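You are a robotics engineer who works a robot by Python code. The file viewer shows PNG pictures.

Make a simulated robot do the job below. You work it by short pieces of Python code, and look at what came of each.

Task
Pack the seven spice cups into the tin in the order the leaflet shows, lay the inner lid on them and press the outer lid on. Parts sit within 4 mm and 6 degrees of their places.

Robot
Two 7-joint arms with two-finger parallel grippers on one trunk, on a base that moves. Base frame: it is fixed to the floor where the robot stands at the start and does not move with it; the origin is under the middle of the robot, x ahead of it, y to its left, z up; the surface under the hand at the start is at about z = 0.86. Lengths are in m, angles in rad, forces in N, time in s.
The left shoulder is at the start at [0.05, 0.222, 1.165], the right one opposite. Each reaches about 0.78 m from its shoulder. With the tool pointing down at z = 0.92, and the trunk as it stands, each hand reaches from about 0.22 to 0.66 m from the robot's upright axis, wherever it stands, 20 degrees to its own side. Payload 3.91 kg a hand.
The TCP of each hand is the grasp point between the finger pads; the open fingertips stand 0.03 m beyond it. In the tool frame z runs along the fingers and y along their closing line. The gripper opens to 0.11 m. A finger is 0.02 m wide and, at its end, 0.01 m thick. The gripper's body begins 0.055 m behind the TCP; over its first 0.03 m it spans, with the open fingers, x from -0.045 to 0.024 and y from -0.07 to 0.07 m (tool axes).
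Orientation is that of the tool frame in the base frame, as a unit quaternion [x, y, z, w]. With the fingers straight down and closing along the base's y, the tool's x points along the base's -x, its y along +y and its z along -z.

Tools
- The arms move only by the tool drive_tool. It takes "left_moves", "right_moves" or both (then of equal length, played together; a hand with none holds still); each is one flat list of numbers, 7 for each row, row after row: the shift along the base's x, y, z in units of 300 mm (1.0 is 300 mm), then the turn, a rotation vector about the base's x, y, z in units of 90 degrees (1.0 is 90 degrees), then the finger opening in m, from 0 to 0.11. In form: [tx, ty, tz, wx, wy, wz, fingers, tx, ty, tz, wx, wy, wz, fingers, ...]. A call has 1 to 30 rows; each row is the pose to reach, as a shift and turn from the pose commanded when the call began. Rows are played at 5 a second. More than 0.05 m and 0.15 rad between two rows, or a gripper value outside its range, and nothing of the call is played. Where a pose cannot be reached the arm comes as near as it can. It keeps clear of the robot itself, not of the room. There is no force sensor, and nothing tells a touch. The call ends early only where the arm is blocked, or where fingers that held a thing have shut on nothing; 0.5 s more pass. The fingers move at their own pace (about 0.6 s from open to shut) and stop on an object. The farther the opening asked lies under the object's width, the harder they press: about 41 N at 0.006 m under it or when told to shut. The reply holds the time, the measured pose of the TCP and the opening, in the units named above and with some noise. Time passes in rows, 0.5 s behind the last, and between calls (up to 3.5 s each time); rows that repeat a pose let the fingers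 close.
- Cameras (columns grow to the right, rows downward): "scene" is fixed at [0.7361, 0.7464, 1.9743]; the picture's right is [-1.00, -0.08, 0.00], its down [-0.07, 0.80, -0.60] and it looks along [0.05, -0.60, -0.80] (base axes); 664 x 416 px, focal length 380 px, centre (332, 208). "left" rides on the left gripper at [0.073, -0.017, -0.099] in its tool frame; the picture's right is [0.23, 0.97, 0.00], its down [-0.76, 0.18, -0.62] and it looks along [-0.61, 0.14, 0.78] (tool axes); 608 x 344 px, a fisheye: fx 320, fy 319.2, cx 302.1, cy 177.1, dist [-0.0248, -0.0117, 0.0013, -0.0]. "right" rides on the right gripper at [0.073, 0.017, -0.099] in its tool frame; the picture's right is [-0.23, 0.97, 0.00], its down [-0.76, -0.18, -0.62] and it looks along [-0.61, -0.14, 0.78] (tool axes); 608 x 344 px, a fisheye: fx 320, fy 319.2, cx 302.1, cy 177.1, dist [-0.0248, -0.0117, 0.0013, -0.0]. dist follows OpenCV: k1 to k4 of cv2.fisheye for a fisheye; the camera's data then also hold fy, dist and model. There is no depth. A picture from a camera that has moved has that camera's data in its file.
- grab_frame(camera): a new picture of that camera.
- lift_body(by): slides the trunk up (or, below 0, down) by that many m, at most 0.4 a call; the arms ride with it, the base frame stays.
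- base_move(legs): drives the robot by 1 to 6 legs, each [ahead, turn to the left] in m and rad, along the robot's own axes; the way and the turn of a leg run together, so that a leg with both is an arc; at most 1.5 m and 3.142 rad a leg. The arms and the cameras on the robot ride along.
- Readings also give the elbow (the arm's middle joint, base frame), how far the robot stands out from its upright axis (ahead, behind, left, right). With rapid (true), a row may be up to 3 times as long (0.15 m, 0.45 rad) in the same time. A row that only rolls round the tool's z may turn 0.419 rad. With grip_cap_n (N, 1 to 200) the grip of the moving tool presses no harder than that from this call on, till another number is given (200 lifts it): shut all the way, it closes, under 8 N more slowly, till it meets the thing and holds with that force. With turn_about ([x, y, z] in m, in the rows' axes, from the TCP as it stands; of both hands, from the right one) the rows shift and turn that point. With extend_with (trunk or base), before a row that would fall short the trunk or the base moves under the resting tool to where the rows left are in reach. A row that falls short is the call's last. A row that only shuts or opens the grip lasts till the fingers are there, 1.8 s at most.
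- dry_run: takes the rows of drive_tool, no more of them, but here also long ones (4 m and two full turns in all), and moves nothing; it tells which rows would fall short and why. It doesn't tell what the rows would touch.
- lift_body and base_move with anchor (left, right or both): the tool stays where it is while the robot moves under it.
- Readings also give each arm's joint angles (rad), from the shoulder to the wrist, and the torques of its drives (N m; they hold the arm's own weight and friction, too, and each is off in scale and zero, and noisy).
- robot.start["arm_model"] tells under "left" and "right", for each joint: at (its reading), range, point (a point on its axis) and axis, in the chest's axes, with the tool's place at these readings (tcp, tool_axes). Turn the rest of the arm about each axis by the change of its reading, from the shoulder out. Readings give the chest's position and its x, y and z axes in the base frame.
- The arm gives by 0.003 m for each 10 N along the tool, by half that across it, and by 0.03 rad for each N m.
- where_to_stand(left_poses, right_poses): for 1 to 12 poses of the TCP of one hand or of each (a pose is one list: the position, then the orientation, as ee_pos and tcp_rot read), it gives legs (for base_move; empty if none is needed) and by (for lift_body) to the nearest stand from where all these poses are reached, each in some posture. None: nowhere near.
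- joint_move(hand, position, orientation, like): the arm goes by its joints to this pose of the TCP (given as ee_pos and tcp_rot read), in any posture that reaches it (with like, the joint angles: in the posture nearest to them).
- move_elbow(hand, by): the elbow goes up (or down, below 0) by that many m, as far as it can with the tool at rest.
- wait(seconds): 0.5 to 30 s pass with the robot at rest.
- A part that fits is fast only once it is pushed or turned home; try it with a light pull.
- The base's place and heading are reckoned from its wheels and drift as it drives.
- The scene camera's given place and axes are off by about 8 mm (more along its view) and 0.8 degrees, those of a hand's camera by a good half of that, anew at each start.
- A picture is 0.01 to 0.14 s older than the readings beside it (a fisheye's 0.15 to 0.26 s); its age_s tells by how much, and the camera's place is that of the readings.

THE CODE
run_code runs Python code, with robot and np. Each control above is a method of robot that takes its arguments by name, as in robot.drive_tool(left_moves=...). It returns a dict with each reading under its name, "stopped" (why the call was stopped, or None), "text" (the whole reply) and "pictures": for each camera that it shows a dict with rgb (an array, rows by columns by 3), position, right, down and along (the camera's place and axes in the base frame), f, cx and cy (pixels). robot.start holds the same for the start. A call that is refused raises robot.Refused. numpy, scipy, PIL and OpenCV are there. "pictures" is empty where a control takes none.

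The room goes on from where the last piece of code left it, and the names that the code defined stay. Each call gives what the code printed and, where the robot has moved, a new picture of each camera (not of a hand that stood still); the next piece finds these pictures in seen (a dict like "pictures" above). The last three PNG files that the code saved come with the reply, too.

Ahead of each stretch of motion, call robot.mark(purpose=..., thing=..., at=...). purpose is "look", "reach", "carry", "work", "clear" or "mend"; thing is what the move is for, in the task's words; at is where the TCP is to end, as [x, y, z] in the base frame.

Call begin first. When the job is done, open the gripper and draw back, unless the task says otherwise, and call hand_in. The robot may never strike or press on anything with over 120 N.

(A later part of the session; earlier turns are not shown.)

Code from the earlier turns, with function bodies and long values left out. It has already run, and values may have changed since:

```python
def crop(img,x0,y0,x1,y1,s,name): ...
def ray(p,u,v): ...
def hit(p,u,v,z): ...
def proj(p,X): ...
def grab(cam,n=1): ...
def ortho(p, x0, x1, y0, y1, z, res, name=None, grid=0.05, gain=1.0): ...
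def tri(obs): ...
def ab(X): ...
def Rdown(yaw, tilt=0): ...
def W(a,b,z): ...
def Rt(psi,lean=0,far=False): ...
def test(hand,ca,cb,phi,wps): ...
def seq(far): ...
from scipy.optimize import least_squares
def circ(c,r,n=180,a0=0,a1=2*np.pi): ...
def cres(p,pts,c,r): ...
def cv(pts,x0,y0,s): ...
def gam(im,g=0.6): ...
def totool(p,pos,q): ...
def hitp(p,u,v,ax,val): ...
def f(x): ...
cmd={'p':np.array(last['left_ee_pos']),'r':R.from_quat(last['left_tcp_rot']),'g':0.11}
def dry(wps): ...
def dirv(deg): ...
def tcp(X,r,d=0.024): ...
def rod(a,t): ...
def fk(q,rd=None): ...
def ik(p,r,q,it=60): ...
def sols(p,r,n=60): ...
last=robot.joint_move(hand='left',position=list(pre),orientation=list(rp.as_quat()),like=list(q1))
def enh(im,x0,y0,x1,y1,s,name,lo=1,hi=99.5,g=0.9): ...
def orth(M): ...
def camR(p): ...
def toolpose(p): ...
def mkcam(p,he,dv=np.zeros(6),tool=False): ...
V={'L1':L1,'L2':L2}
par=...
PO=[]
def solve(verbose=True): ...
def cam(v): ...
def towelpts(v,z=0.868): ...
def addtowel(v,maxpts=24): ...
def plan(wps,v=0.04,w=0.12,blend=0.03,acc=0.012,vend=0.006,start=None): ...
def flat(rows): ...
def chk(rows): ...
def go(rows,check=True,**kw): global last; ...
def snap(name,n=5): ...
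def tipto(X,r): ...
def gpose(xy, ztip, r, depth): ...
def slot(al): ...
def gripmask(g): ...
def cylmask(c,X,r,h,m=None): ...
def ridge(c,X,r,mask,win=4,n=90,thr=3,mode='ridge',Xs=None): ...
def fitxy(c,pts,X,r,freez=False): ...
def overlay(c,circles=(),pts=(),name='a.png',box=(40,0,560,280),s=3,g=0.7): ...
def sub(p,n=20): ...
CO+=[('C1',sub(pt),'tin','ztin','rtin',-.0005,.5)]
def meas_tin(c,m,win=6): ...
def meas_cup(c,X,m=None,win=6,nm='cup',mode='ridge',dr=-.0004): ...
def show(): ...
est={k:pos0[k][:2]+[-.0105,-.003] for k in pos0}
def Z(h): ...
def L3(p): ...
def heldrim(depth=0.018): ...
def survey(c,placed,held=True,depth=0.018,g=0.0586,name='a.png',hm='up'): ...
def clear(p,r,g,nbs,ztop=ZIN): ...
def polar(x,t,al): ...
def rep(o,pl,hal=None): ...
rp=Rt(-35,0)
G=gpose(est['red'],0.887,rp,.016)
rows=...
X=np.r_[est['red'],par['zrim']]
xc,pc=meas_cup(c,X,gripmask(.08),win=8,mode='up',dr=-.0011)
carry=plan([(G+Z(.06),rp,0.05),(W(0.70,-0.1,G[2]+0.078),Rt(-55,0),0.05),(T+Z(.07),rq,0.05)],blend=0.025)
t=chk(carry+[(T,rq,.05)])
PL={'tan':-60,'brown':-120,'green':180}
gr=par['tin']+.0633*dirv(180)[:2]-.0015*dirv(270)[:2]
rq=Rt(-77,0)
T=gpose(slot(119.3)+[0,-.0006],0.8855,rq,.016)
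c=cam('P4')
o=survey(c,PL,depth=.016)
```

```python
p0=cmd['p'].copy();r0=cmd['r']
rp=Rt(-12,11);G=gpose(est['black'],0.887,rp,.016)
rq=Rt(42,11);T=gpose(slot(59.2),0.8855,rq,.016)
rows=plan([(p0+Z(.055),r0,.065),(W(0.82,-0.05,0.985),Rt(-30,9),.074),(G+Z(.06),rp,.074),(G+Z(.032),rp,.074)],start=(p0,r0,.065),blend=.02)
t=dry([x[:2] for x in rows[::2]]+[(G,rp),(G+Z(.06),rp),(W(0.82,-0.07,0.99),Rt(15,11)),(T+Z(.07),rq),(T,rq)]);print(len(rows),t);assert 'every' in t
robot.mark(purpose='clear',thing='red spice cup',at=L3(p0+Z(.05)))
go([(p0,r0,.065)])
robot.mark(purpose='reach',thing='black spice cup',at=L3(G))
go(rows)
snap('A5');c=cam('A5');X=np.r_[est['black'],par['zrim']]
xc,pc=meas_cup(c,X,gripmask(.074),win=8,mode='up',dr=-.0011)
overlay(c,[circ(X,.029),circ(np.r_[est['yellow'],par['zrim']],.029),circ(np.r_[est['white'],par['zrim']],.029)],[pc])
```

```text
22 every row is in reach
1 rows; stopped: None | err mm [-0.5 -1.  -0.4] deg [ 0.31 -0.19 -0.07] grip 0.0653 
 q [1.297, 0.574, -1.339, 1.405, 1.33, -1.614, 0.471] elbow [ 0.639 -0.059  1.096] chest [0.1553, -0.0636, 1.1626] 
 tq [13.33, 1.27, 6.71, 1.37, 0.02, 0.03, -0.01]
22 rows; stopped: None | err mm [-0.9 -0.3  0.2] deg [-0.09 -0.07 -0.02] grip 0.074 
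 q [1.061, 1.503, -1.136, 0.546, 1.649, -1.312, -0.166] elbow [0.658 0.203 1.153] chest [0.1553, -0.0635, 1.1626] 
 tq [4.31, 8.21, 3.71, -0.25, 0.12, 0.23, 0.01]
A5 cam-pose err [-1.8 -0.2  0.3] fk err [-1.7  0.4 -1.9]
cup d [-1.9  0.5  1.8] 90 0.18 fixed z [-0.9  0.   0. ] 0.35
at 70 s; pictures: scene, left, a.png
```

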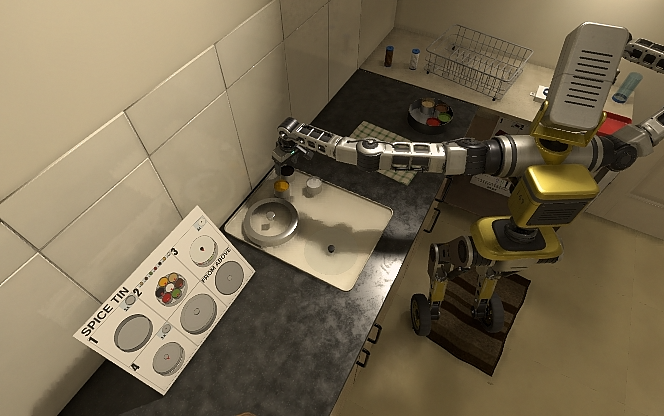

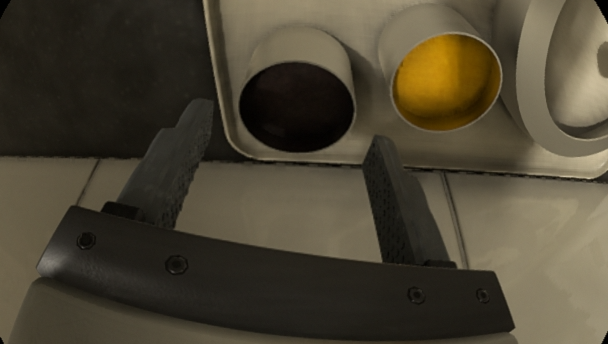

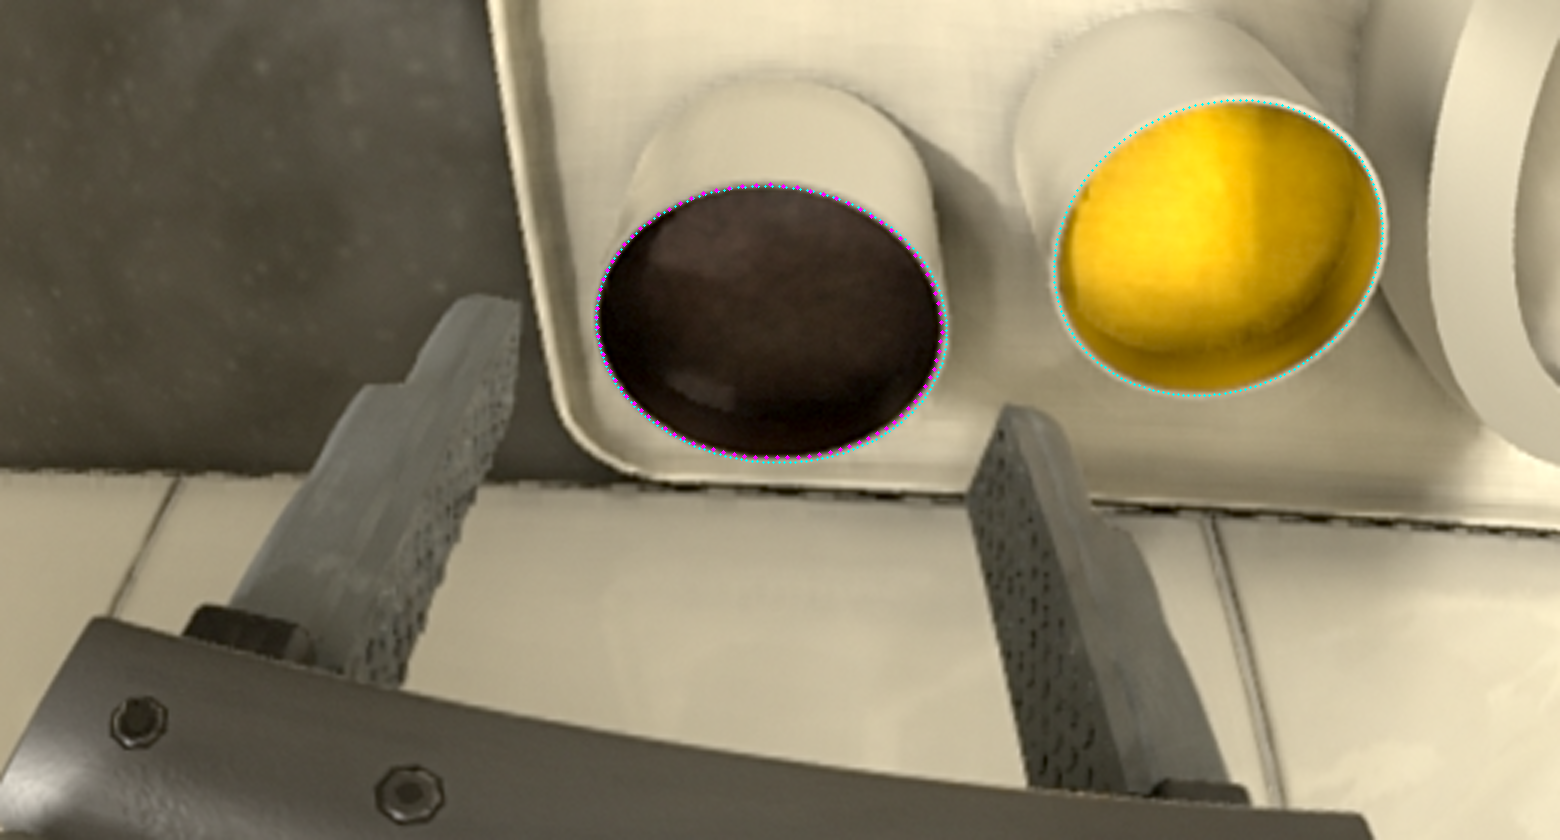

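```python
print('wall',ab(hit(c,99,158,0.858)))
go(plan([(G,rp,0.070)])+[(G,rp,0.05)])
assert 0.056<last['left_grip_width']<0.061
snap('G5')
carry=plan([(G+Z(.062),rp,0.05),(W(0.82,-0.08,G[2]+0.078),Rt(15,11),0.05),(T+Z(.07),rq,0.05)],blend=0.025)
t=chk(carry+[(T,rq,.05)]);print(t);assert 'every' in t
robot.mark(purpose='carry',thing='black spice cup',at=L3(T))
go(carry)
PL['red']=120
snap('C5');c=cam('C5');o=survey(c,PL,depth=.016);rep(o,PL,60)
```

```text
wall [1.072 0.012 0.858]
4 rows; stopped: None | err mm [-1.2 -0.  -0.3] deg [-0.2  -0.03 -0.03] grip 0.0576 
 q [0.956, 1.466, -1.162, 0.496, 1.761, -1.229, -0.199] elbow [0.66  0.196 1.143] chest [0.1553, -0.0635, 1.1626] 
 tq [4.86, 9.27, 3.55, -0.86, 0.0, 0.1, 0.03]
G5 cam-pose err [-1.8 -0.3 -1.1] fk err [-1.2  0.9 -2.2]
every row is in reach
21 rows; stopped: None | err mm [-1.3  0.3  0.7] deg [-0.06 -0.28 -0.29] grip 0.0574 
 q [1.454, 0.503, -1.328, 1.197, 1.272, -1.847, 2.386] elbow [ 0.632 -0.081  1.137] chest [0.156, -0.0651, 1.1629] 
 tq [15.18, 0.77, 6.14, 1.29, -0.22, -0.03, 0.01]
C5 cam-pose err [-1.   0.9  0.4] fk err [-1.4 -0.6  0.1]
held d [-1.1  1.   1.7] 85 0.27 fixed z [0.3 1.3 0. ] 0.36
tin d [1.2 1.6 0. ] 49 0.25 free z [0.4 1.2 0.6] 0.07
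tan not seen
brown not seen
green not seen
red d [ 0.5 -1.1  1.8] 54 0.07 fixed z [ 1.1 -0.1  0. ] 0.31
{'red': array([59.4,  1. ])} held [59.8 -0. ]
at 77 s; pictures: scene, left, a.png
```

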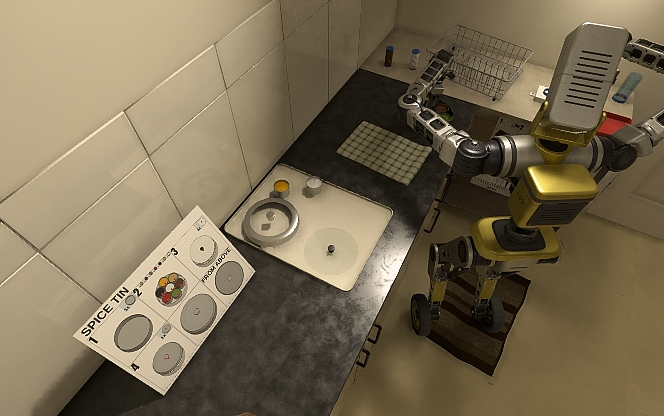

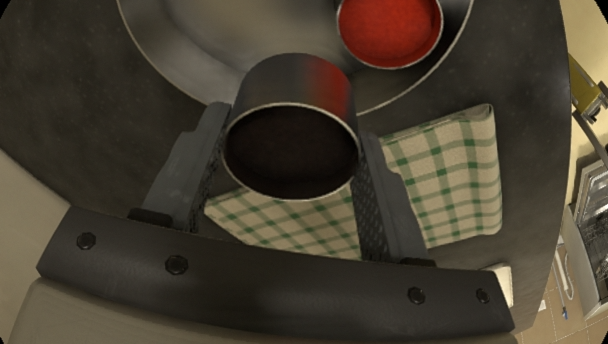

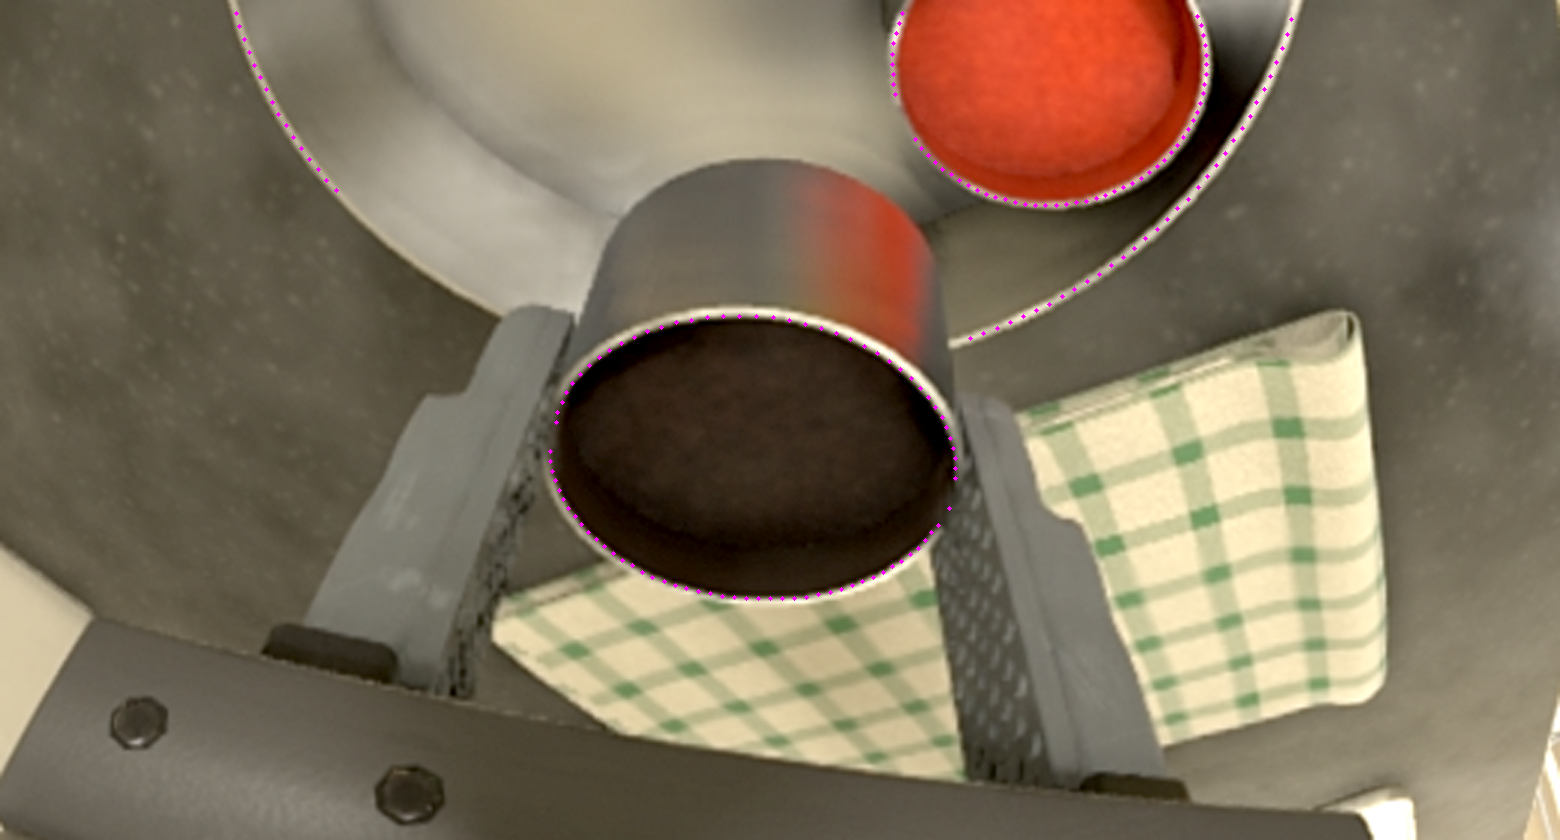

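```python
import io,contextlib
def addview(v,pl,depth=.016,held=True,g=.0586):
    sv=dict(cmd);cmd.update(p=V[v]['cmd'][0],r=V[v]['cmd'][1])
    with contextlib.redirect_stdout(io.StringIO()): o=survey(cam(v),pl,depth=depth,held=held,g=g,name='/tmp/x.jpg')
    cmd.update(sv)
    CO[:]=[x for x in CO if not(x[0]==v and (x[2]=='tin' or x[2].startswith('in_')))]
    CO.append((v,sub(o['tinpts'],24),'tin','ztin','rtin',-.0005,.4))
    for k in pl:
        if k in o and len(o[k+'pts'])>12 and np.linalg.norm(o[k][:2]-(slot(pl[k]) if pl[k] is not None else par['tin']))<.007:
            par.setdefault('in_'+k,o[k][:2].copy());CO.append((v,sub(o[k+'pts'],14),'in_'+k,'zin','rrid',0,.4))
par['zin']=np.array([.9025]);par['rrid']=np.array([.0288])
for v,ks in(('C2',['tan']),('P2',['tan']),('C3',['tan','brown']),('P3',['brown']),('Q3',['brown']),('C4',['tan','brown','green']),('P4',['green']),('C5',['red'])):
    addview(v,{k:PL[k] for k in ks})
def solve2(verbose=False):
    global V
    allV=V;used={x[0] for x in CO}|{x[1] for x in PO}
    for k in list(par):
        if k.startswith('dv') and k[2:] not in used: del par[k]
    V={k:allV[k] for k in allV if k in used}
    try: solve(verbose)
    finally: V=allV
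solve2();show();print(par['zin'],par['rrid'])
def perview():
    for v,pts,kc,kz,kr,dr,sg in CO:
        if kc.startswith('in_'):
            c=cam(v);x,_,sd=fitxy(c,pts,np.r_[par[kc],par['zin']],par['rrid'][0])
            tp=[y[1] for y in CO if y[0]==v and y[2]=='tin'][0];t,_,sdt=fitxy(c,tp,np.r_[par['tin'],par['ztin']],par['rtin'][0]-.0005)
            print(v,kc,polar(x,t,PL[kc[3:]] or 0),round(sd,2),round(sdt,2))
perview()
```

```text
{'he': array([ 0.0014,  0.0043,  0.0029, -0.0009, -0.0006, -0.0035]), 'zc': array([0.8584]), 'ztin': array([0.9087]), 'rtin': array([0.0954]), 'tin': array([ 0.4078, -0.6114]), 'zrim': array([0.9038]), 'ztray': array([0.863]), 'rcup': array([0.0291])}
[0.9017] [0.0291]
C2 in_tan [64.2  0.3] 0.09 0.08
P2 in_tan [64.2  0.3] 0.13 0.12
C3 in_brown [64.1 -0.8] 0.09 0.09
P3 in_brown [64.  -0.9] 0.1 0.13
Q3 in_brown [63.6 -0.6] 0.07 0.18
C4 in_tan [64.6  0.3] 0.13 0.09
C4 in_brown [63.6 -0.6] 0.1 0.09
C4 in_green [62.6 -0.9] 0.07 0.09
P4 in_green [62.7 -0.8] 0.1 0.1
C5 in_red [60.5 -0.4] 0.09 0.07
at 77 s; pictures: none, as the robot has not moved
```

```python
ZIN=par['zin'][0]
def mcirc(c,X,r,m,win=6,mode='ridge',freez=False):
    pc=ridge(c,X,r,m,win=win,thr=1.5,mode=mode);x,pc,sd=fitxy(c,pc,X,r,freez)
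    pc=ridge(c,x,r,m,win=2,thr=1.0,mode=mode);x,pc,sd=fitxy(c,pc,x,r,freez);return x,pc,sd
def survey(c,placed,held=True,depth=0.016,g=0.0586,name='a.png',hm='up'):
    m=gripmask(g);pts=[];out={}
    if held:
        X=heldrim(depth);xc,pc,sd=mcirc(c,X,par['rrid'][0]-(0.0005 if hm!='ridge' else 0),m*0,mode=hm,freez=True);pts.append(pc);m=cylmask(c,xc,0.0315,0.042,m);out['held']=xc
        print('held d',np.round((xc-X)*1000,1),len(pc),round(sd,2),'z',round(xc[2],4))
    xt,pt=meas_tin(c,m);pts.append(pt);out['tin']=xt;out['tinpts']=pt
    for k,al in placed.items():
        try:
            X=np.r_[par['in_'+k] if 'in_'+k in par else (slot(al) if al is not None else par['tin']),par['zin']]
            x,pc,sd=mcirc(c,X,par['rrid'][0],m);pts.append(pc);out[k]=x;out[k+'pts']=pc
        except Exception as e: pass
    overlay(c,[],pts,name=name);return out
o=survey(cam('C5'),PL);rep(o,PL,60)
dxy=(o['tin'][:2]-par['tin'])-(o['held']-heldrim(.016))[:2];print(dxy)
for psi in(40,42,44,46):
    r_=Rt(psi,11);print(psi,clear(gpose(slot(59.6),0.8855,r_,.016),r_,.065,[par['in_red']]))
rq=Rt(43,11);T=gpose(slot(59.6)+np.clip(dxy,-.0015,.0015),0.8855,rq,.016)
go(plan([(T+Z(.05),rq,0.05),(T,rq,0.05)],v=0.022,blend=0.008,vend=0.003,acc=0.008))
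snap('P5');c=cam('P5');o=survey(c,PL,depth=.016);rep(o,PL,60)
```

```text
held d [ 0.2  1.  -0.2] 85 0.29 z 0.9713
tin d [0. 0. 0.] 48 0.08 free z [-0. -0.  0.] 0.08
{'red': array([60.5, -0.4])} held [62.6 -0.4]
[-0.0002 -0.001 ]
40 [0.3 6.1]
42 [1.2 4.8]
44 [2.  3.3]
46 [2.9 1.8]
6 rows; stopped: None | err mm [-0.  -0.4  0.4] deg [ 0.03 -0.05 -0.24] grip 0.0577 
 q [1.33, 0.49, -1.349, 1.159, 1.203, -1.724, 2.396] elbow [ 0.628 -0.08   1.103] chest [0.156, -0.0652, 1.1629] 
 tq [14.63, 0.93, 6.11, 1.57, -0.2, -0.07, -0.01]
P5 cam-pose err [-1.1 -0.9  0.6] fk err [ 0.2 -1.3 -0.6]
held d [ 0.2 -0.1  0.3] 84 0.32 z 0.9018
tin d [-0.9 -0.5  0. ] 69 0.46 free z [ 0.3  0.4 -0.8] 0.08
{'tan': array([62.9,  1.9]), 'green': array([61.3, -2. ]), 'red': array([60.7, -1.8])} held [62.3 -1.4]
at 79 s; pictures: scene, left, a.png
```

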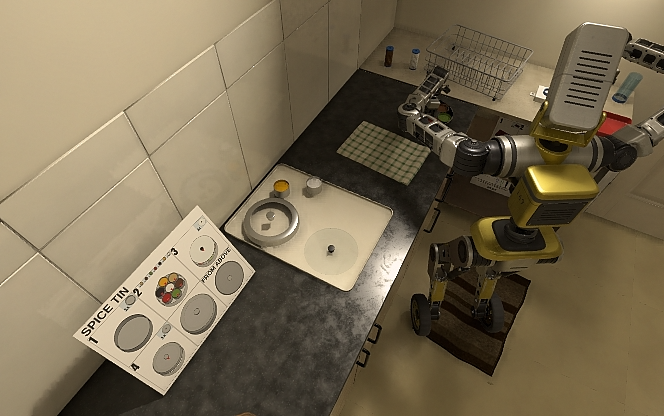

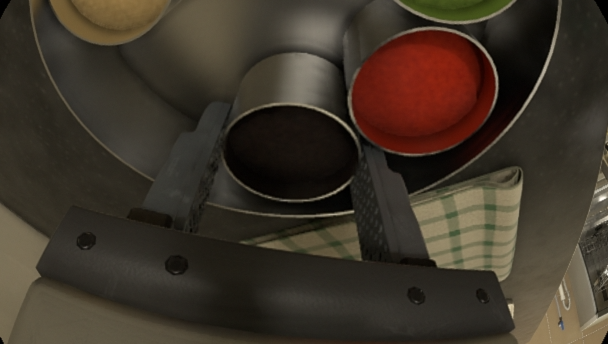

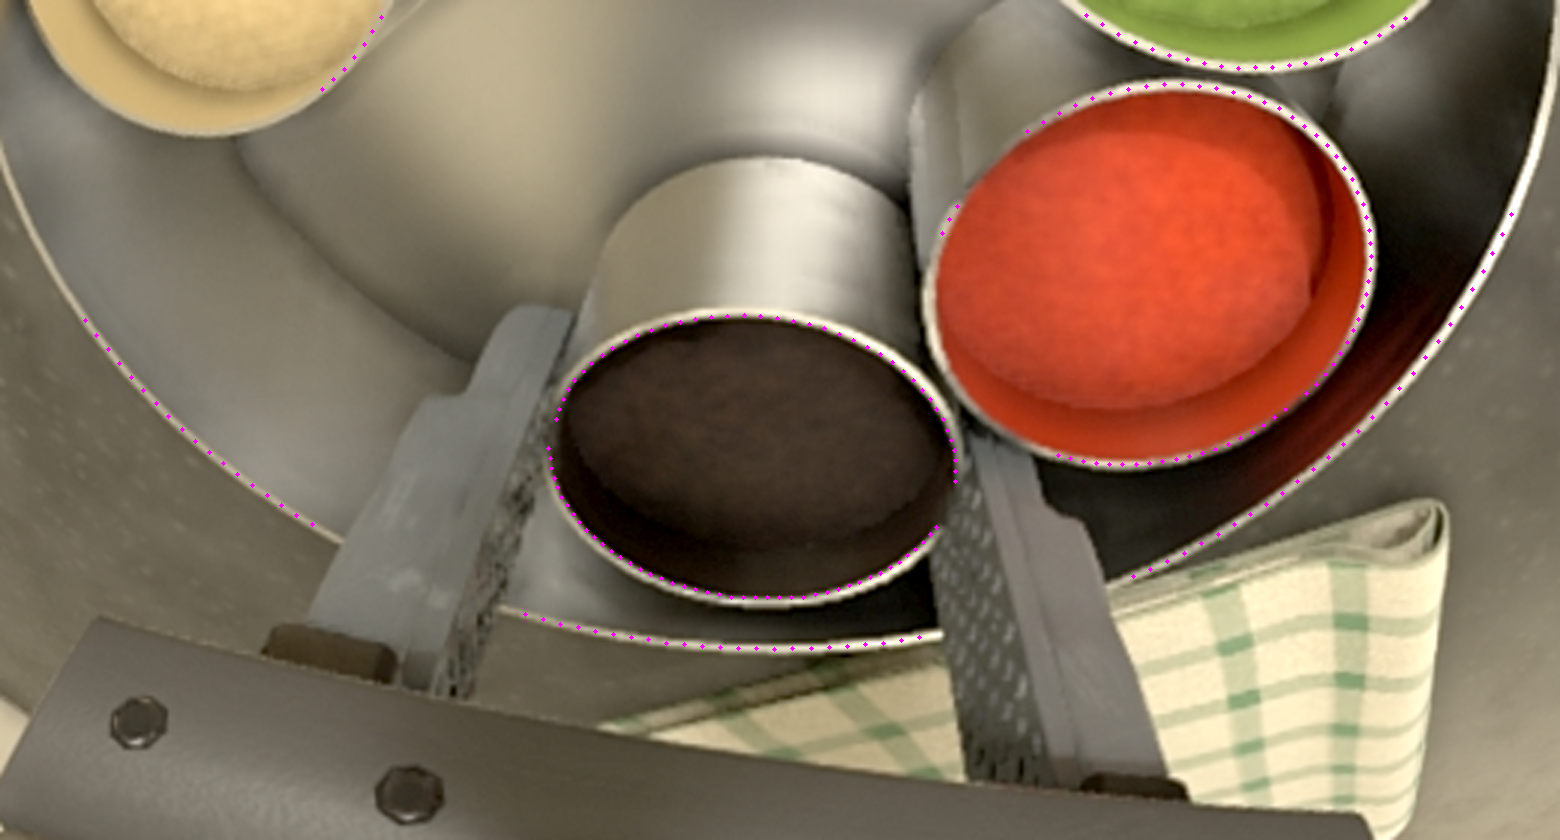

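```python
def meas_tin(c,m,win=6):
    X=np.r_[par['tin'],par['ztin']];pt=ridge(c,X,par['rtin'][0]-.0005,m,win=win,n=200)
    x,pt,sd=fitxy(c,pt,X,par['rtin'][0]-.0005,True)
    print('tin d',np.round((x-X)*1000,1),len(pt),round(sd,2));return x,pt
def survey(c,placed,held=True,depth=0.016,g=0.0586,name='a.png',hm='up',off=0):
    m=gripmask(g);pts=[];out={}
    if held:
        X=heldrim(depth);fw=-cmd['r'].apply([1,0,0]);fw[2]=0;X=X-off*fw/np.linalg.norm(fw)
        xc,pc,sd=mcirc(c,X,par['rrid'][0]-(0.0005 if hm!='ridge' else 0),m*0,mode=hm,freez=True);pts.append(pc);m=cylmask(c,xc,0.0315,0.042,m);out['held']=xc;out['heldX']=X
        print('held d',np.round((xc-X)*1000,1),len(pc),round(sd,2),'z',round(xc[2],4))
    xt,pt=meas_tin(c,m);pts.append(pt);out['tin']=xt;out['tinpts']=pt
    for k,al in placed.items():
        try:
            X=np.r_[par['in_'+k] if 'in_'+k in par else (slot(al) if al is not None else par['tin']),par['zin']]+xt-np.r_[par['tin'],par['ztin']]
            x,pc,sd=mcirc(c,X,par['rrid'][0],m,win=4);pts.append(pc);out[k]=x;out[k+'pts']=pc
        except Exception as e: pass
    overlay(c,[],pts,name=name);return out
o=survey(cam('P5'),PL);rep(o,PL,60)
p0=cmd['p']+[.0005,.0016,0.0002];r0=cmd['r']
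go([(p0,r0,.05)])
robot.mark(purpose='clear',thing='black spice cup',at=L3(p0+Z(.05)))
go([(p0,r0,.064)])
snap('Q5');o=survey(cam('Q5'),PL,g=.064);rep(o,PL,60)
enh(V['A4']['rgb'],460,90,608,280,6,'b.png');enh(V['G5']['rgb'],440,0,608,220,5,'c.png');
```

```text
held d [ 0.2 -0.1  0.3] 84 0.32 z 0.9018
tin d [ 0.4  0.4 -0.9] 94 0.1
{'tan': array([64. ,  1.1]), 'green': array([62.2, -1.1]), 'red': array([60.5, -0.5])} held [60.8 -1.5]
1 rows; stopped: None | err mm [-0.4 -2.   1.2] deg [ 0.03 -0.05 -0.24] grip 0.0577 
 q [1.328, 0.497, -1.347, 1.175, 1.203, -1.728, 2.403] elbow [ 0.626 -0.079  1.104] chest [0.1561, -0.065, 1.1629] 
 tq [14.69, 1.01, 6.45, 1.37, -0.07, -0.23, 0.01]
1 rows; stopped: None | err mm [-0.4 -2.   1.4] deg [ 0.03 -0.05 -0.24] grip 0.0645 
 q [1.33, 0.496, -1.347, 1.175, 1.203, -1.728, 2.403] elbow [ 0.626 -0.079  1.104] chest [0.156, -0.065, 1.1629] 
 tq [14.06, 1.22, 5.92, 1.64, -0.15, -0.15, 0.03]
Q5 cam-pose err [-2.1  0.9  0.8] fk err [-1.1 -1.1  0.9]
held d [-1.   2.2 -0.3] 89 0.24 z 0.9014
tin d [0.2 3.  0.7] 77 0.08
{'tan': array([64.1,  1. ]), 'green': array([62.3, -0.8]), 'red': array([60.4, -0.2])} held [61.1 -0.1]
at 80 s; pictures: scene, left, a.png, b.png, c.png
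```

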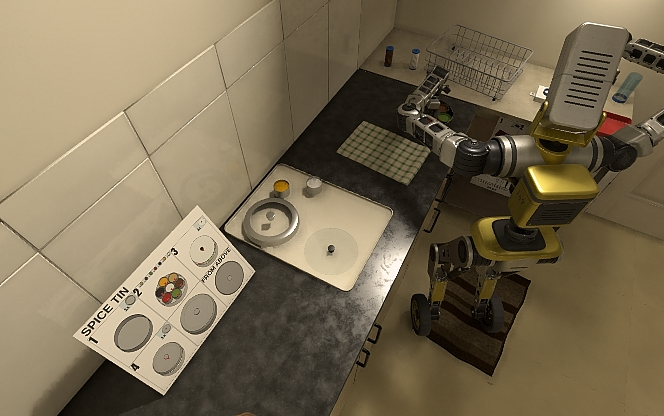

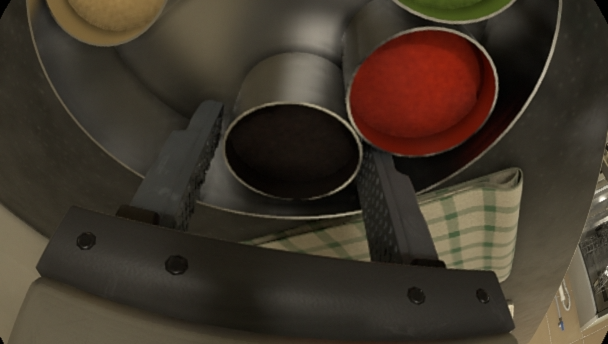

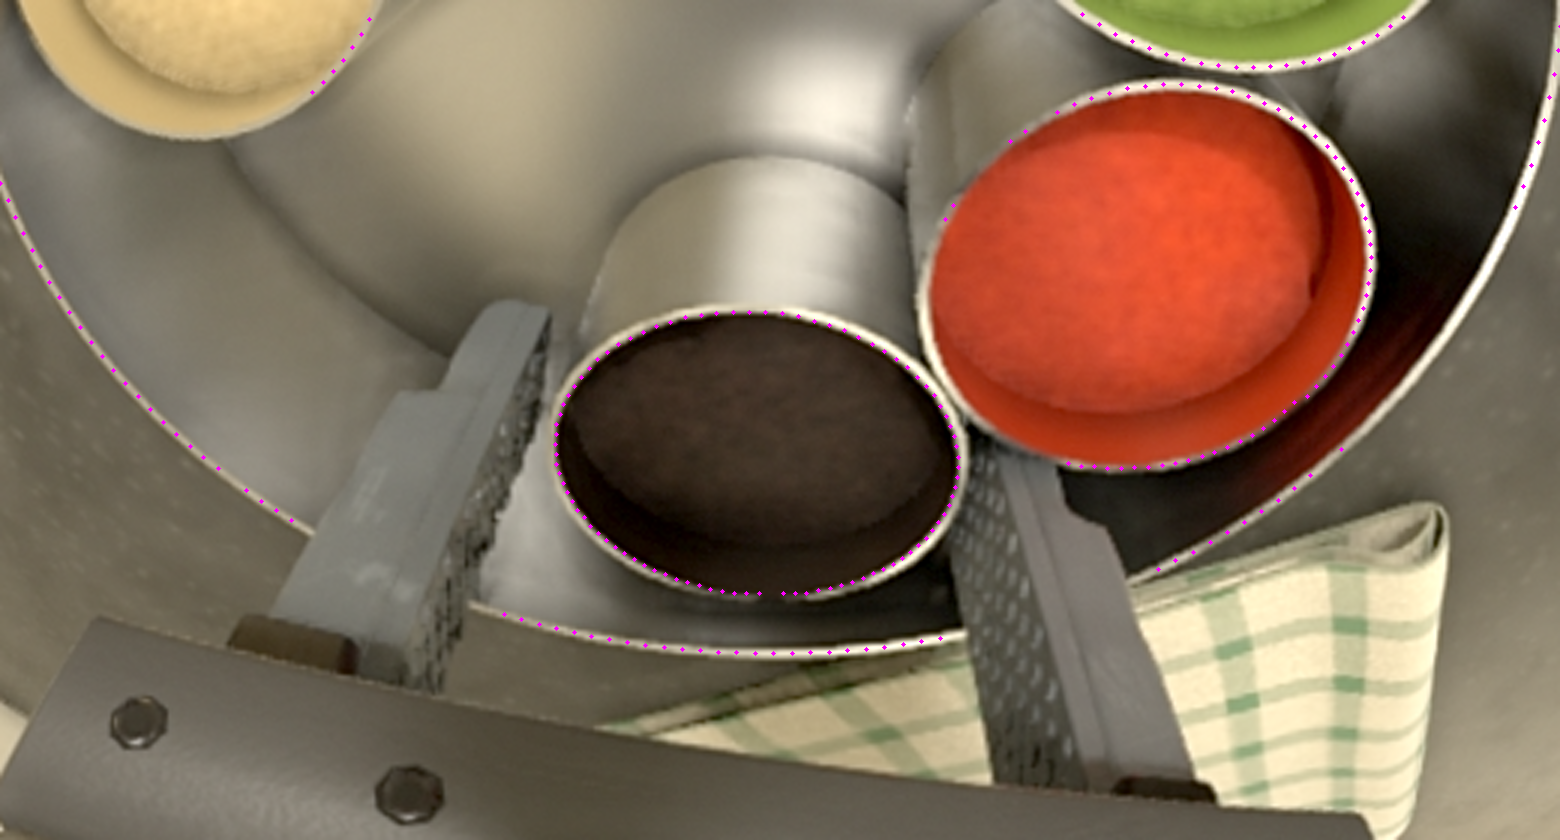

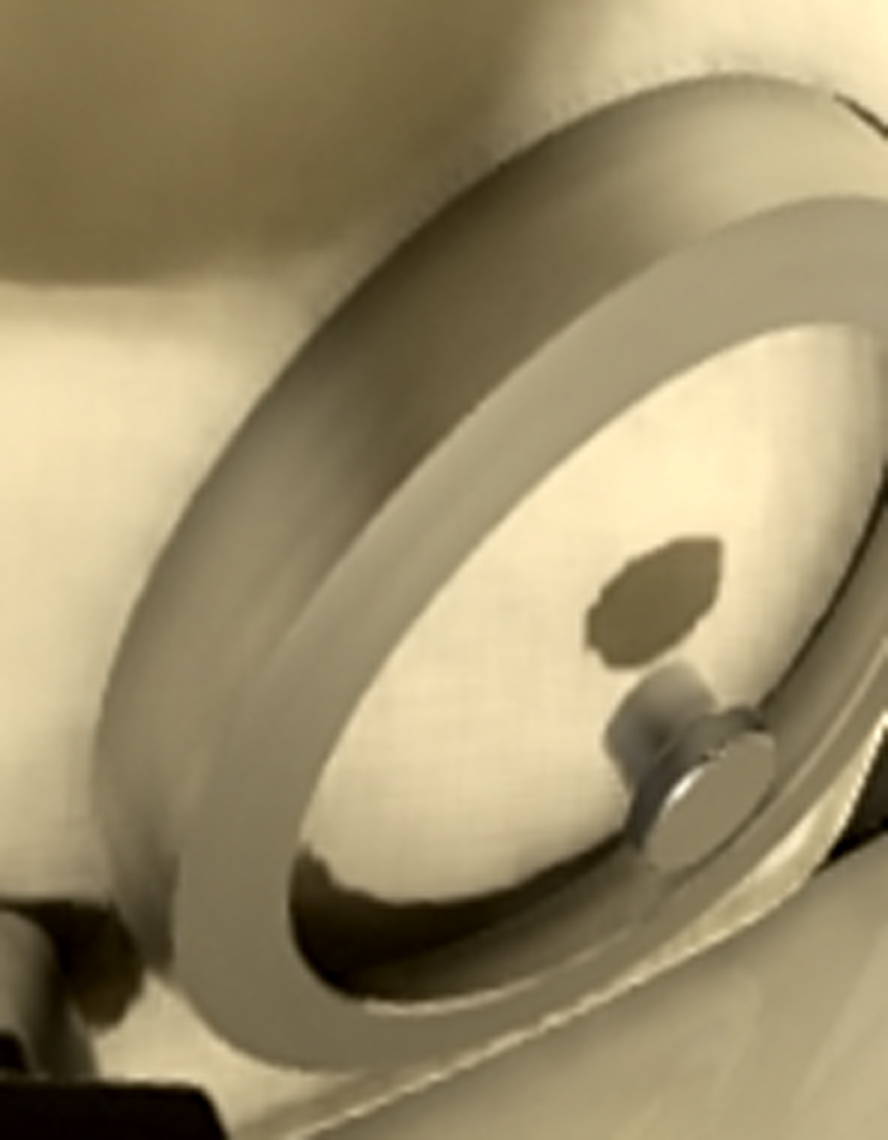

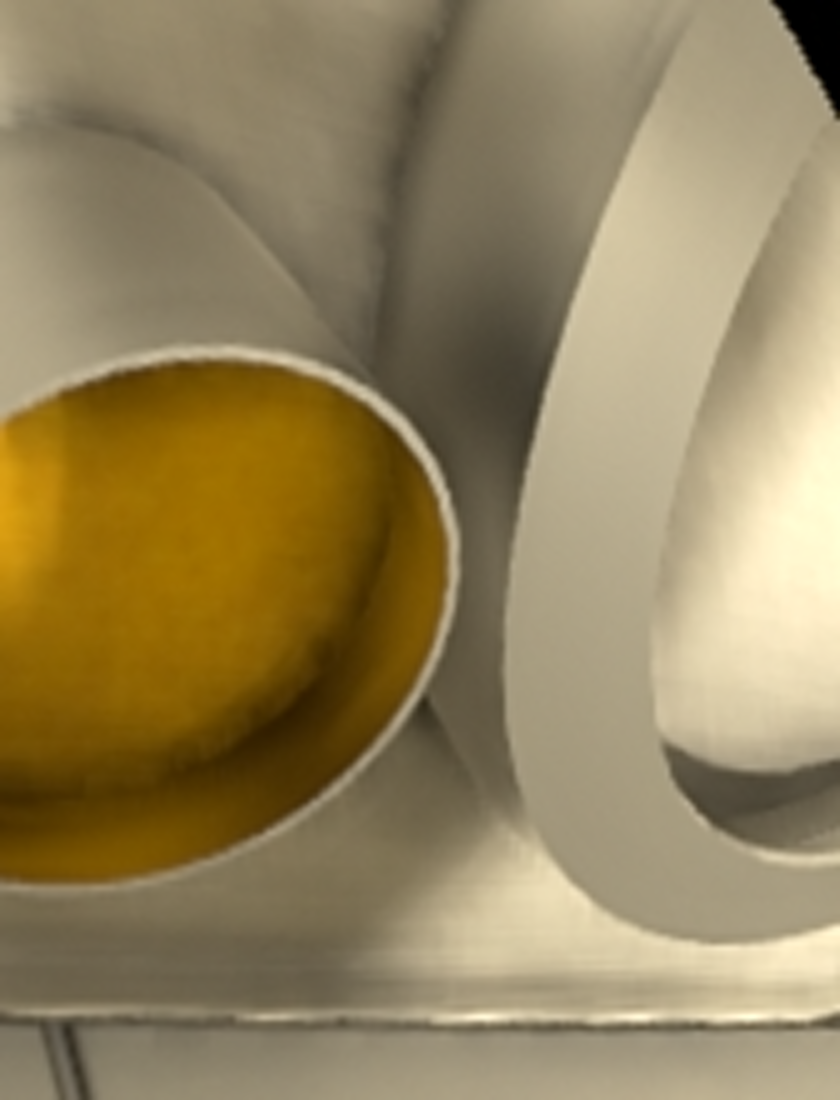

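```python
PL['black']=60
REL={k:(o[k][:2]-o['tin'][:2]) for k in('green','red')};REL['black']=o['held'][:2]-o['tin'][:2];REL['tan']=(o['tan'][:2]-o['tin'][:2]+par['in_tan']-par['tin'])/2;REL['brown']=par['in_brown']-par['tin']
LO=[('A4',cv([(820,322),(720,350),(620,415),(500,520),(400,640),(330,760),(292,880),(300,955),(345,995)],460,90,6),'win'),
('A4',cv([(850,197),(740,220),(620,288),(480,405),(360,540),(175,920),(195,1010),(250,1057),(330,1073)],460,90,6),'top'),
('A4',cv([(830,95),(730,72),(620,100),(500,170),(360,285),(230,435),(130,610),(97,740)],460,90,6),'bot'),
('G5',cv([(810,150),(745,280),(690,440),(657,590),(652,700),(675,785),(730,835)],440,0,5),'win'),
('G5',cv([(675,40),(605,205),(545,390),(512,560),(506,700),(535,835),(600,910),(720,943),(820,928)],440,0,5),'top'),
('L2',cv([(690,299),(550,320),(400,378),(290,460),(215,590),(215,700),(290,800),(400,852),(520,865),(820,320),(930,385),(992,490),(975,610),(900,720)],315,75,6),'win'),
('L2',cv([(95,680),(160,800),(280,885),(450,921),(560,918),(1092,480),(1070,610),(1000,710)],315,75,6),'top'),
('L2',cv([(100,420),(200,255),(330,150),(480,85),(620,62),(950,160),(1040,270)],315,75,6),'bot'),
('A4',cv([(755,730),(715,750),(675,793),(645,845),(665,871),(720,848),(762,800),(774,755)],460,90,6),'ktop'),
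('A4',cv([(745,707),(705,716),(665,755),(633,800),(627,835)],460,90,6),'kunder'),
('A4',cv([(680,660),(645,680),(615,715),(606,745)],460,90,6),'kbase')]
def lidgeo(x): return {'win':(x[2],x[4]),'top':(x[2],x[3]),'bot':(x[5],x[3]),'ktop':(x[6],x[7]),'kunder':(x[8],x[7]),'kbase':(x[2],x[9])}
def f(x):
    g=lidgeo(x);return np.concatenate([cres(cam(v),p,np.r_[x[:2],g[k][0]],g[k][1]) for v,p,k in LO])
s=least_squares(f,[1.0,0.008,.9,.098,.075,.863,.925,.015,.918,.011],loss='soft_l1');OL=s.x;print(OL,np.std(s.fun),ab(np.r_[OL[:2],0]))
enh(V['G3']['rgb'],370,0,608,240,4,'a.png');enh(V['G3']['rgb'],490,85,555,145,14,'b.png',g=.5);enh(V['A3']['rgb'],465,70,530,130,14,'c.png',g=.5);
```

```text
[1.0036 0.0048 0.8865 0.0953 0.0735 0.8545 0.9212 0.0314 0.9123 0.0096] 1.7112680344948696 [0.916 0.409 0.   ]
at 80 s; pictures: a.png, b.png, c.png
```

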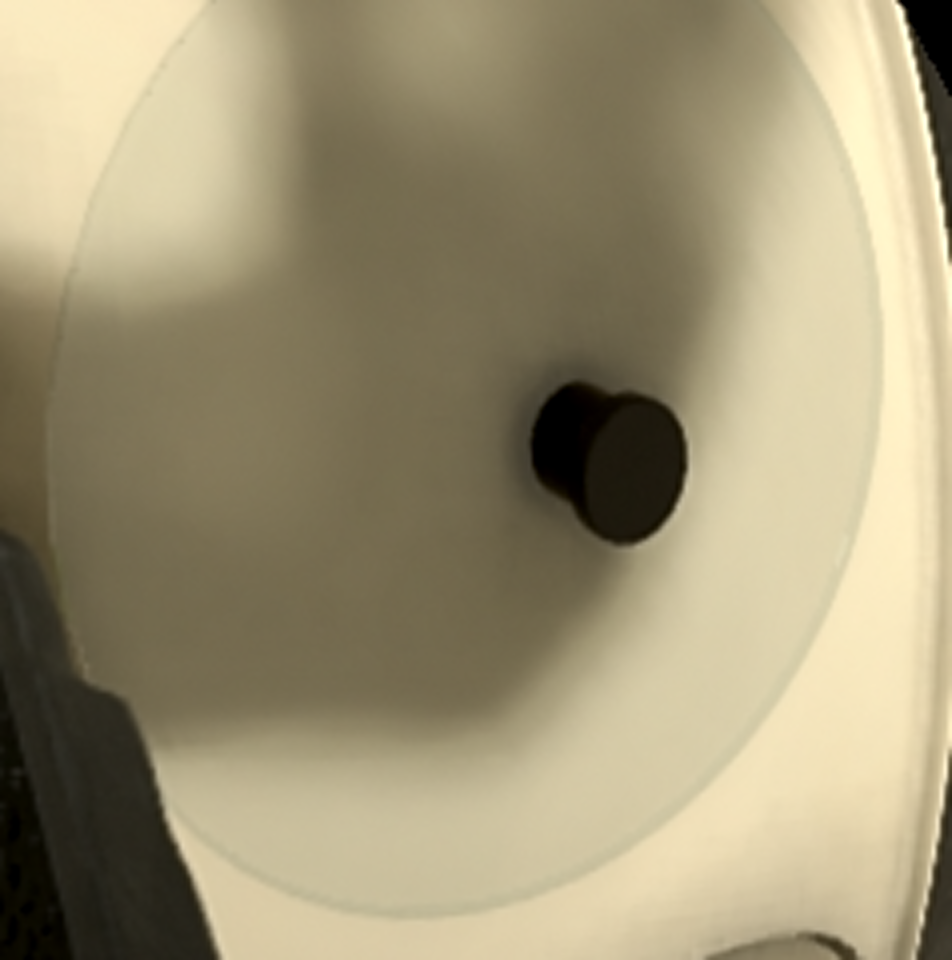

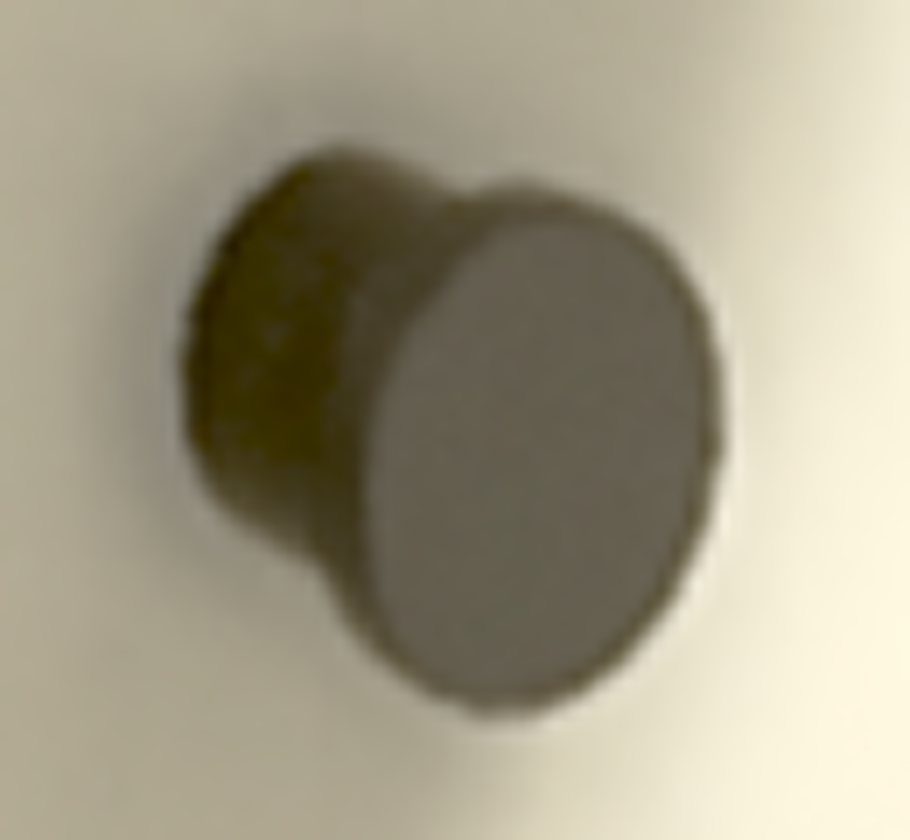

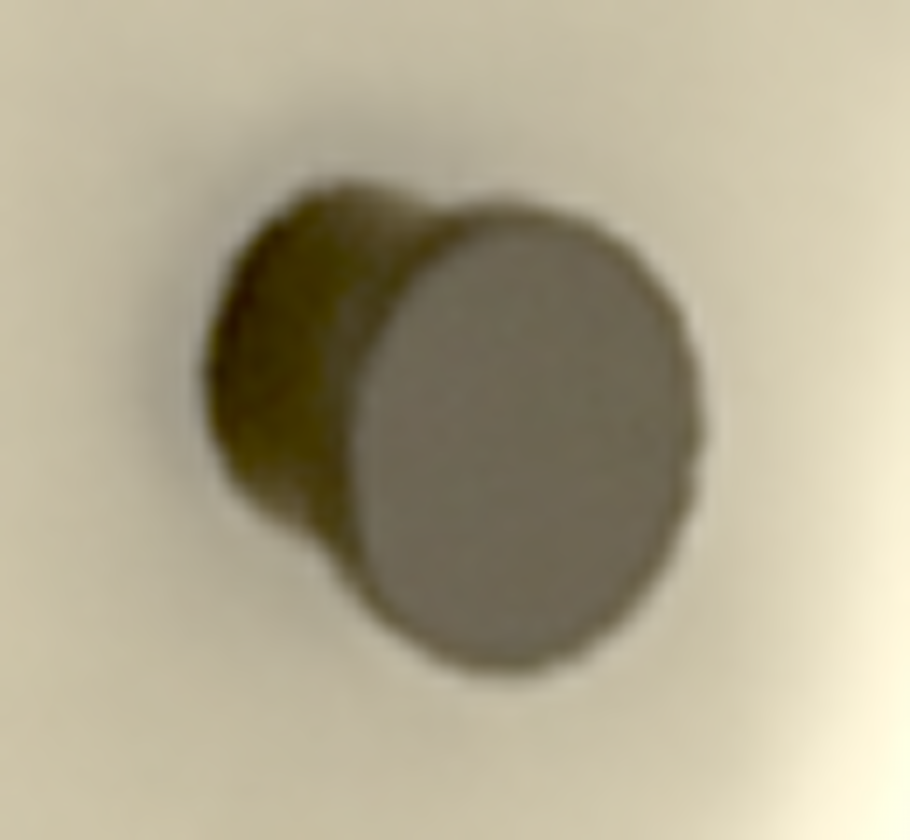

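```python
def f(x,ks=('win','top','bot')):
    g=lidgeo(x);return np.concatenate([cres(cam(v),p,np.r_[x[:2],g[k][0]],g[k][1]) for v,p,k in LO if k in ks])
s=least_squares(f,[1.0,0.008,.9,.098,.075,.863,.925,.015,.918,.011],x_scale=.001);OL=s.x;print(OL,np.std(s.fun),ab(np.r_[OL[:2],0]))
for z in(.91,.92,.93,.94):print(z,hit(cam('A4'),460+710/6-.5,90+800/6-.5,z))
best=None
for z in(.92,.925,.93,.935):
    x0=OL.copy();x0[6]=z;x0[8]=z-.005;x0[7]=.013;x0[9]=.01
    s=least_squares(lambda x:f(x,('win','top','bot','ktop','kunder','kbase')),x0,x_scale=.001)
    if best is None or s.cost<best.cost: best=s
OL=best.x;print(OL,np.std(best.fun))
IO=[('G3',cv([(212,0),(140,110),(85,225),(50,400),(52,520),(175,820),(280,890),(420,917),(560,880),(700,780),(810,630),(870,470),(881,310),(850,150),(790,30)],370,0,4),'edge'),
('G3',cv([(540,208),(450,265),(385,370),(365,490),(400,630),(500,712),(620,655),(700,530),(718,400),(680,270),(610,215)],490,85,14),'ktop'),
('G3',cv([(340,145),(260,190),(200,290),(182,390),(215,490)],490,85,14),'kbase'),
('A3',cv([(530,215),(420,275),(360,390),(365,540),(430,645),(510,675),(620,620),(690,500),(695,380),(640,260)],465,70,14),'ktop'),
('A3',cv([(340,180),(265,225),(215,310),(205,400),(245,495)],465,70,14),'kbase'),
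('A3',cv([(1092,0),(1025,105),(990,240),(997,385),(1190,607),(1280,617),(1400,580),(1510,490),(1545,110),(1470,8)],40,0,3),'edge')]
def ingeo(x): return {'edge':(x[2],x[3]),'ktop':(x[4],x[5]),'kbase':(x[2],x[6])}
def f2(x):
    g=ingeo(x);return np.r_[np.concatenate([cres(cam(v),p,np.r_[x[:2],g[k][0]],g[k][1]) for v,p,k in IO]),(x[2]-.865)/.001]
s=least_squares(f2,[.783,.098,.865,.092,.885,.011,.009],x_scale=.001);IL=s.x;print(IL,np.std(s.fun),ab(np.r_[IL[:2],0]))
```

```text
[1.0037 0.005  0.8866 0.0955 0.0736 0.8548 0.925  0.015  0.918  0.011 ] 1.0072464450248404 [0.916 0.41  0.   ]
0.91 [0.9996 0.0041 0.91  ]
0.92 [ 0.9777 -0.0006  0.92  ]
0.93 [ 0.9558 -0.0054  0.93  ]
0.94 [ 0.934  -0.0102  0.94  ]
[1.0036 0.005  0.8866 0.0955 0.0736 0.8548 0.909  0.0152 0.9029 0.0097] 0.9225407690524607
[0.7797 0.098  0.8648 0.0905 0.8821 0.0113 0.0089] 1.2348293047777248 [0.674 0.404 0.   ]
at 80 s; pictures: none, as the robot has not moved
```

```python
nb=[par['tin']+REL['tan'],par['tin']+REL['black']]
ys=par['tin']+.063*dirv(0)[:2]-.0006*dirv(90)[:2]
print([np.linalg.norm(ys-n)-.059 for n in nb])
for off in(.007,.008):
  for psi in(-1,0,1,2):
    r_=Rt(psi,11);p_=gpose(ys+off*dirv(psi)[:2],ZIN-.012,r_,.012);print(off,psi,clear(p_,r_,.058,nb),clear(p_,r_,.063,nb))
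OFF=.0075
rp=Rt(0,11);G=gpose(est['yellow']+OFF*dirv(0)[:2],0.9035-.012,rp,.012)
rq=Rt(1,11);T=gpose(ys+OFF*dirv(1)[:2],ZIN-.012,rq,.012)
rows=plan([(cmd['p']+Z(.05),cmd['r'],.064),(W(0.82,-0.03,0.985),Rt(20,11),.074),(G+Z(.055),rp,.074),(G+Z(.028),rp,.074)],blend=.02)
t=dry([x[:2] for x in rows[::2]]+[(G,rp),(G+Z(.06),rp),(W(0.82,-0.07,0.99),rp),(T+Z(.07),rq),(T,rq)]);print(len(rows),t);assert 'every' in t
robot.mark(purpose='reach',thing='yellow spice cup',at=L3(G))
go(rows)
snap('A6');c=cam('A6');X=np.r_[est['yellow'],par['zrim']]
xc,pc,sd=mcirc(c,X,.0286,gripmask(.074),mode='up',freez=True);print((xc-X)*1000,sd,(mcirc(c,X,.0286,gripmask(.074),mode='up')[0]-X)*1000)
overlay(c,[circ(X,.029)],[pc])
```

```text
[np.float64(0.003493101789142021), np.float64(0.003518381248050817)]
0.007 -1 [4.3 0.4 2.7] [ 3.2 -0.9  1.7]
0.007 0 [4.3 1.  2.1] [ 3.2 -0.3  1. ]
0.007 1 [3.8 1.5 1.6] [2.7 0.3 0.4]
0.007 2 [3.3 2.1 1.1] [ 2.2  0.9 -0.2]
0.008 -1 [3.4 1.3 3.6] [2.3 0.  2.6]
0.008 0 [3.4 1.8 3. ] [2.3 0.6 2. ]
0.008 1 [2.9 2.4 2.5] [1.8 1.2 1.3]
0.008 2 [2.4 2.9 1.9] [1.3 1.9 0.7]
23 every row is in reach
23 rows; stopped: None | err mm [0.8 0.5 0.9] deg [ 0.07 -0.04  0.15] grip 0.0735 
 q [1.227, 1.593, -1.466, 0.485, 1.806, -1.276, -0.106] elbow [0.644 0.224 1.161] chest [0.1561, -0.0651, 1.1633] 
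 tq [3.01, 5.59, 3.61, -1.58, 0.06, 0.09, 0.03]
A6 cam-pose err [-0.6  1.2  1.5] fk err [ 0.3 -0.4 -0.5]
[-0.6303 -0.6844 -5.7086] 0.20838120014521208 [-2.4866 -0.1753  0.    ]
at 85 s; pictures: scene, left, a.png
```

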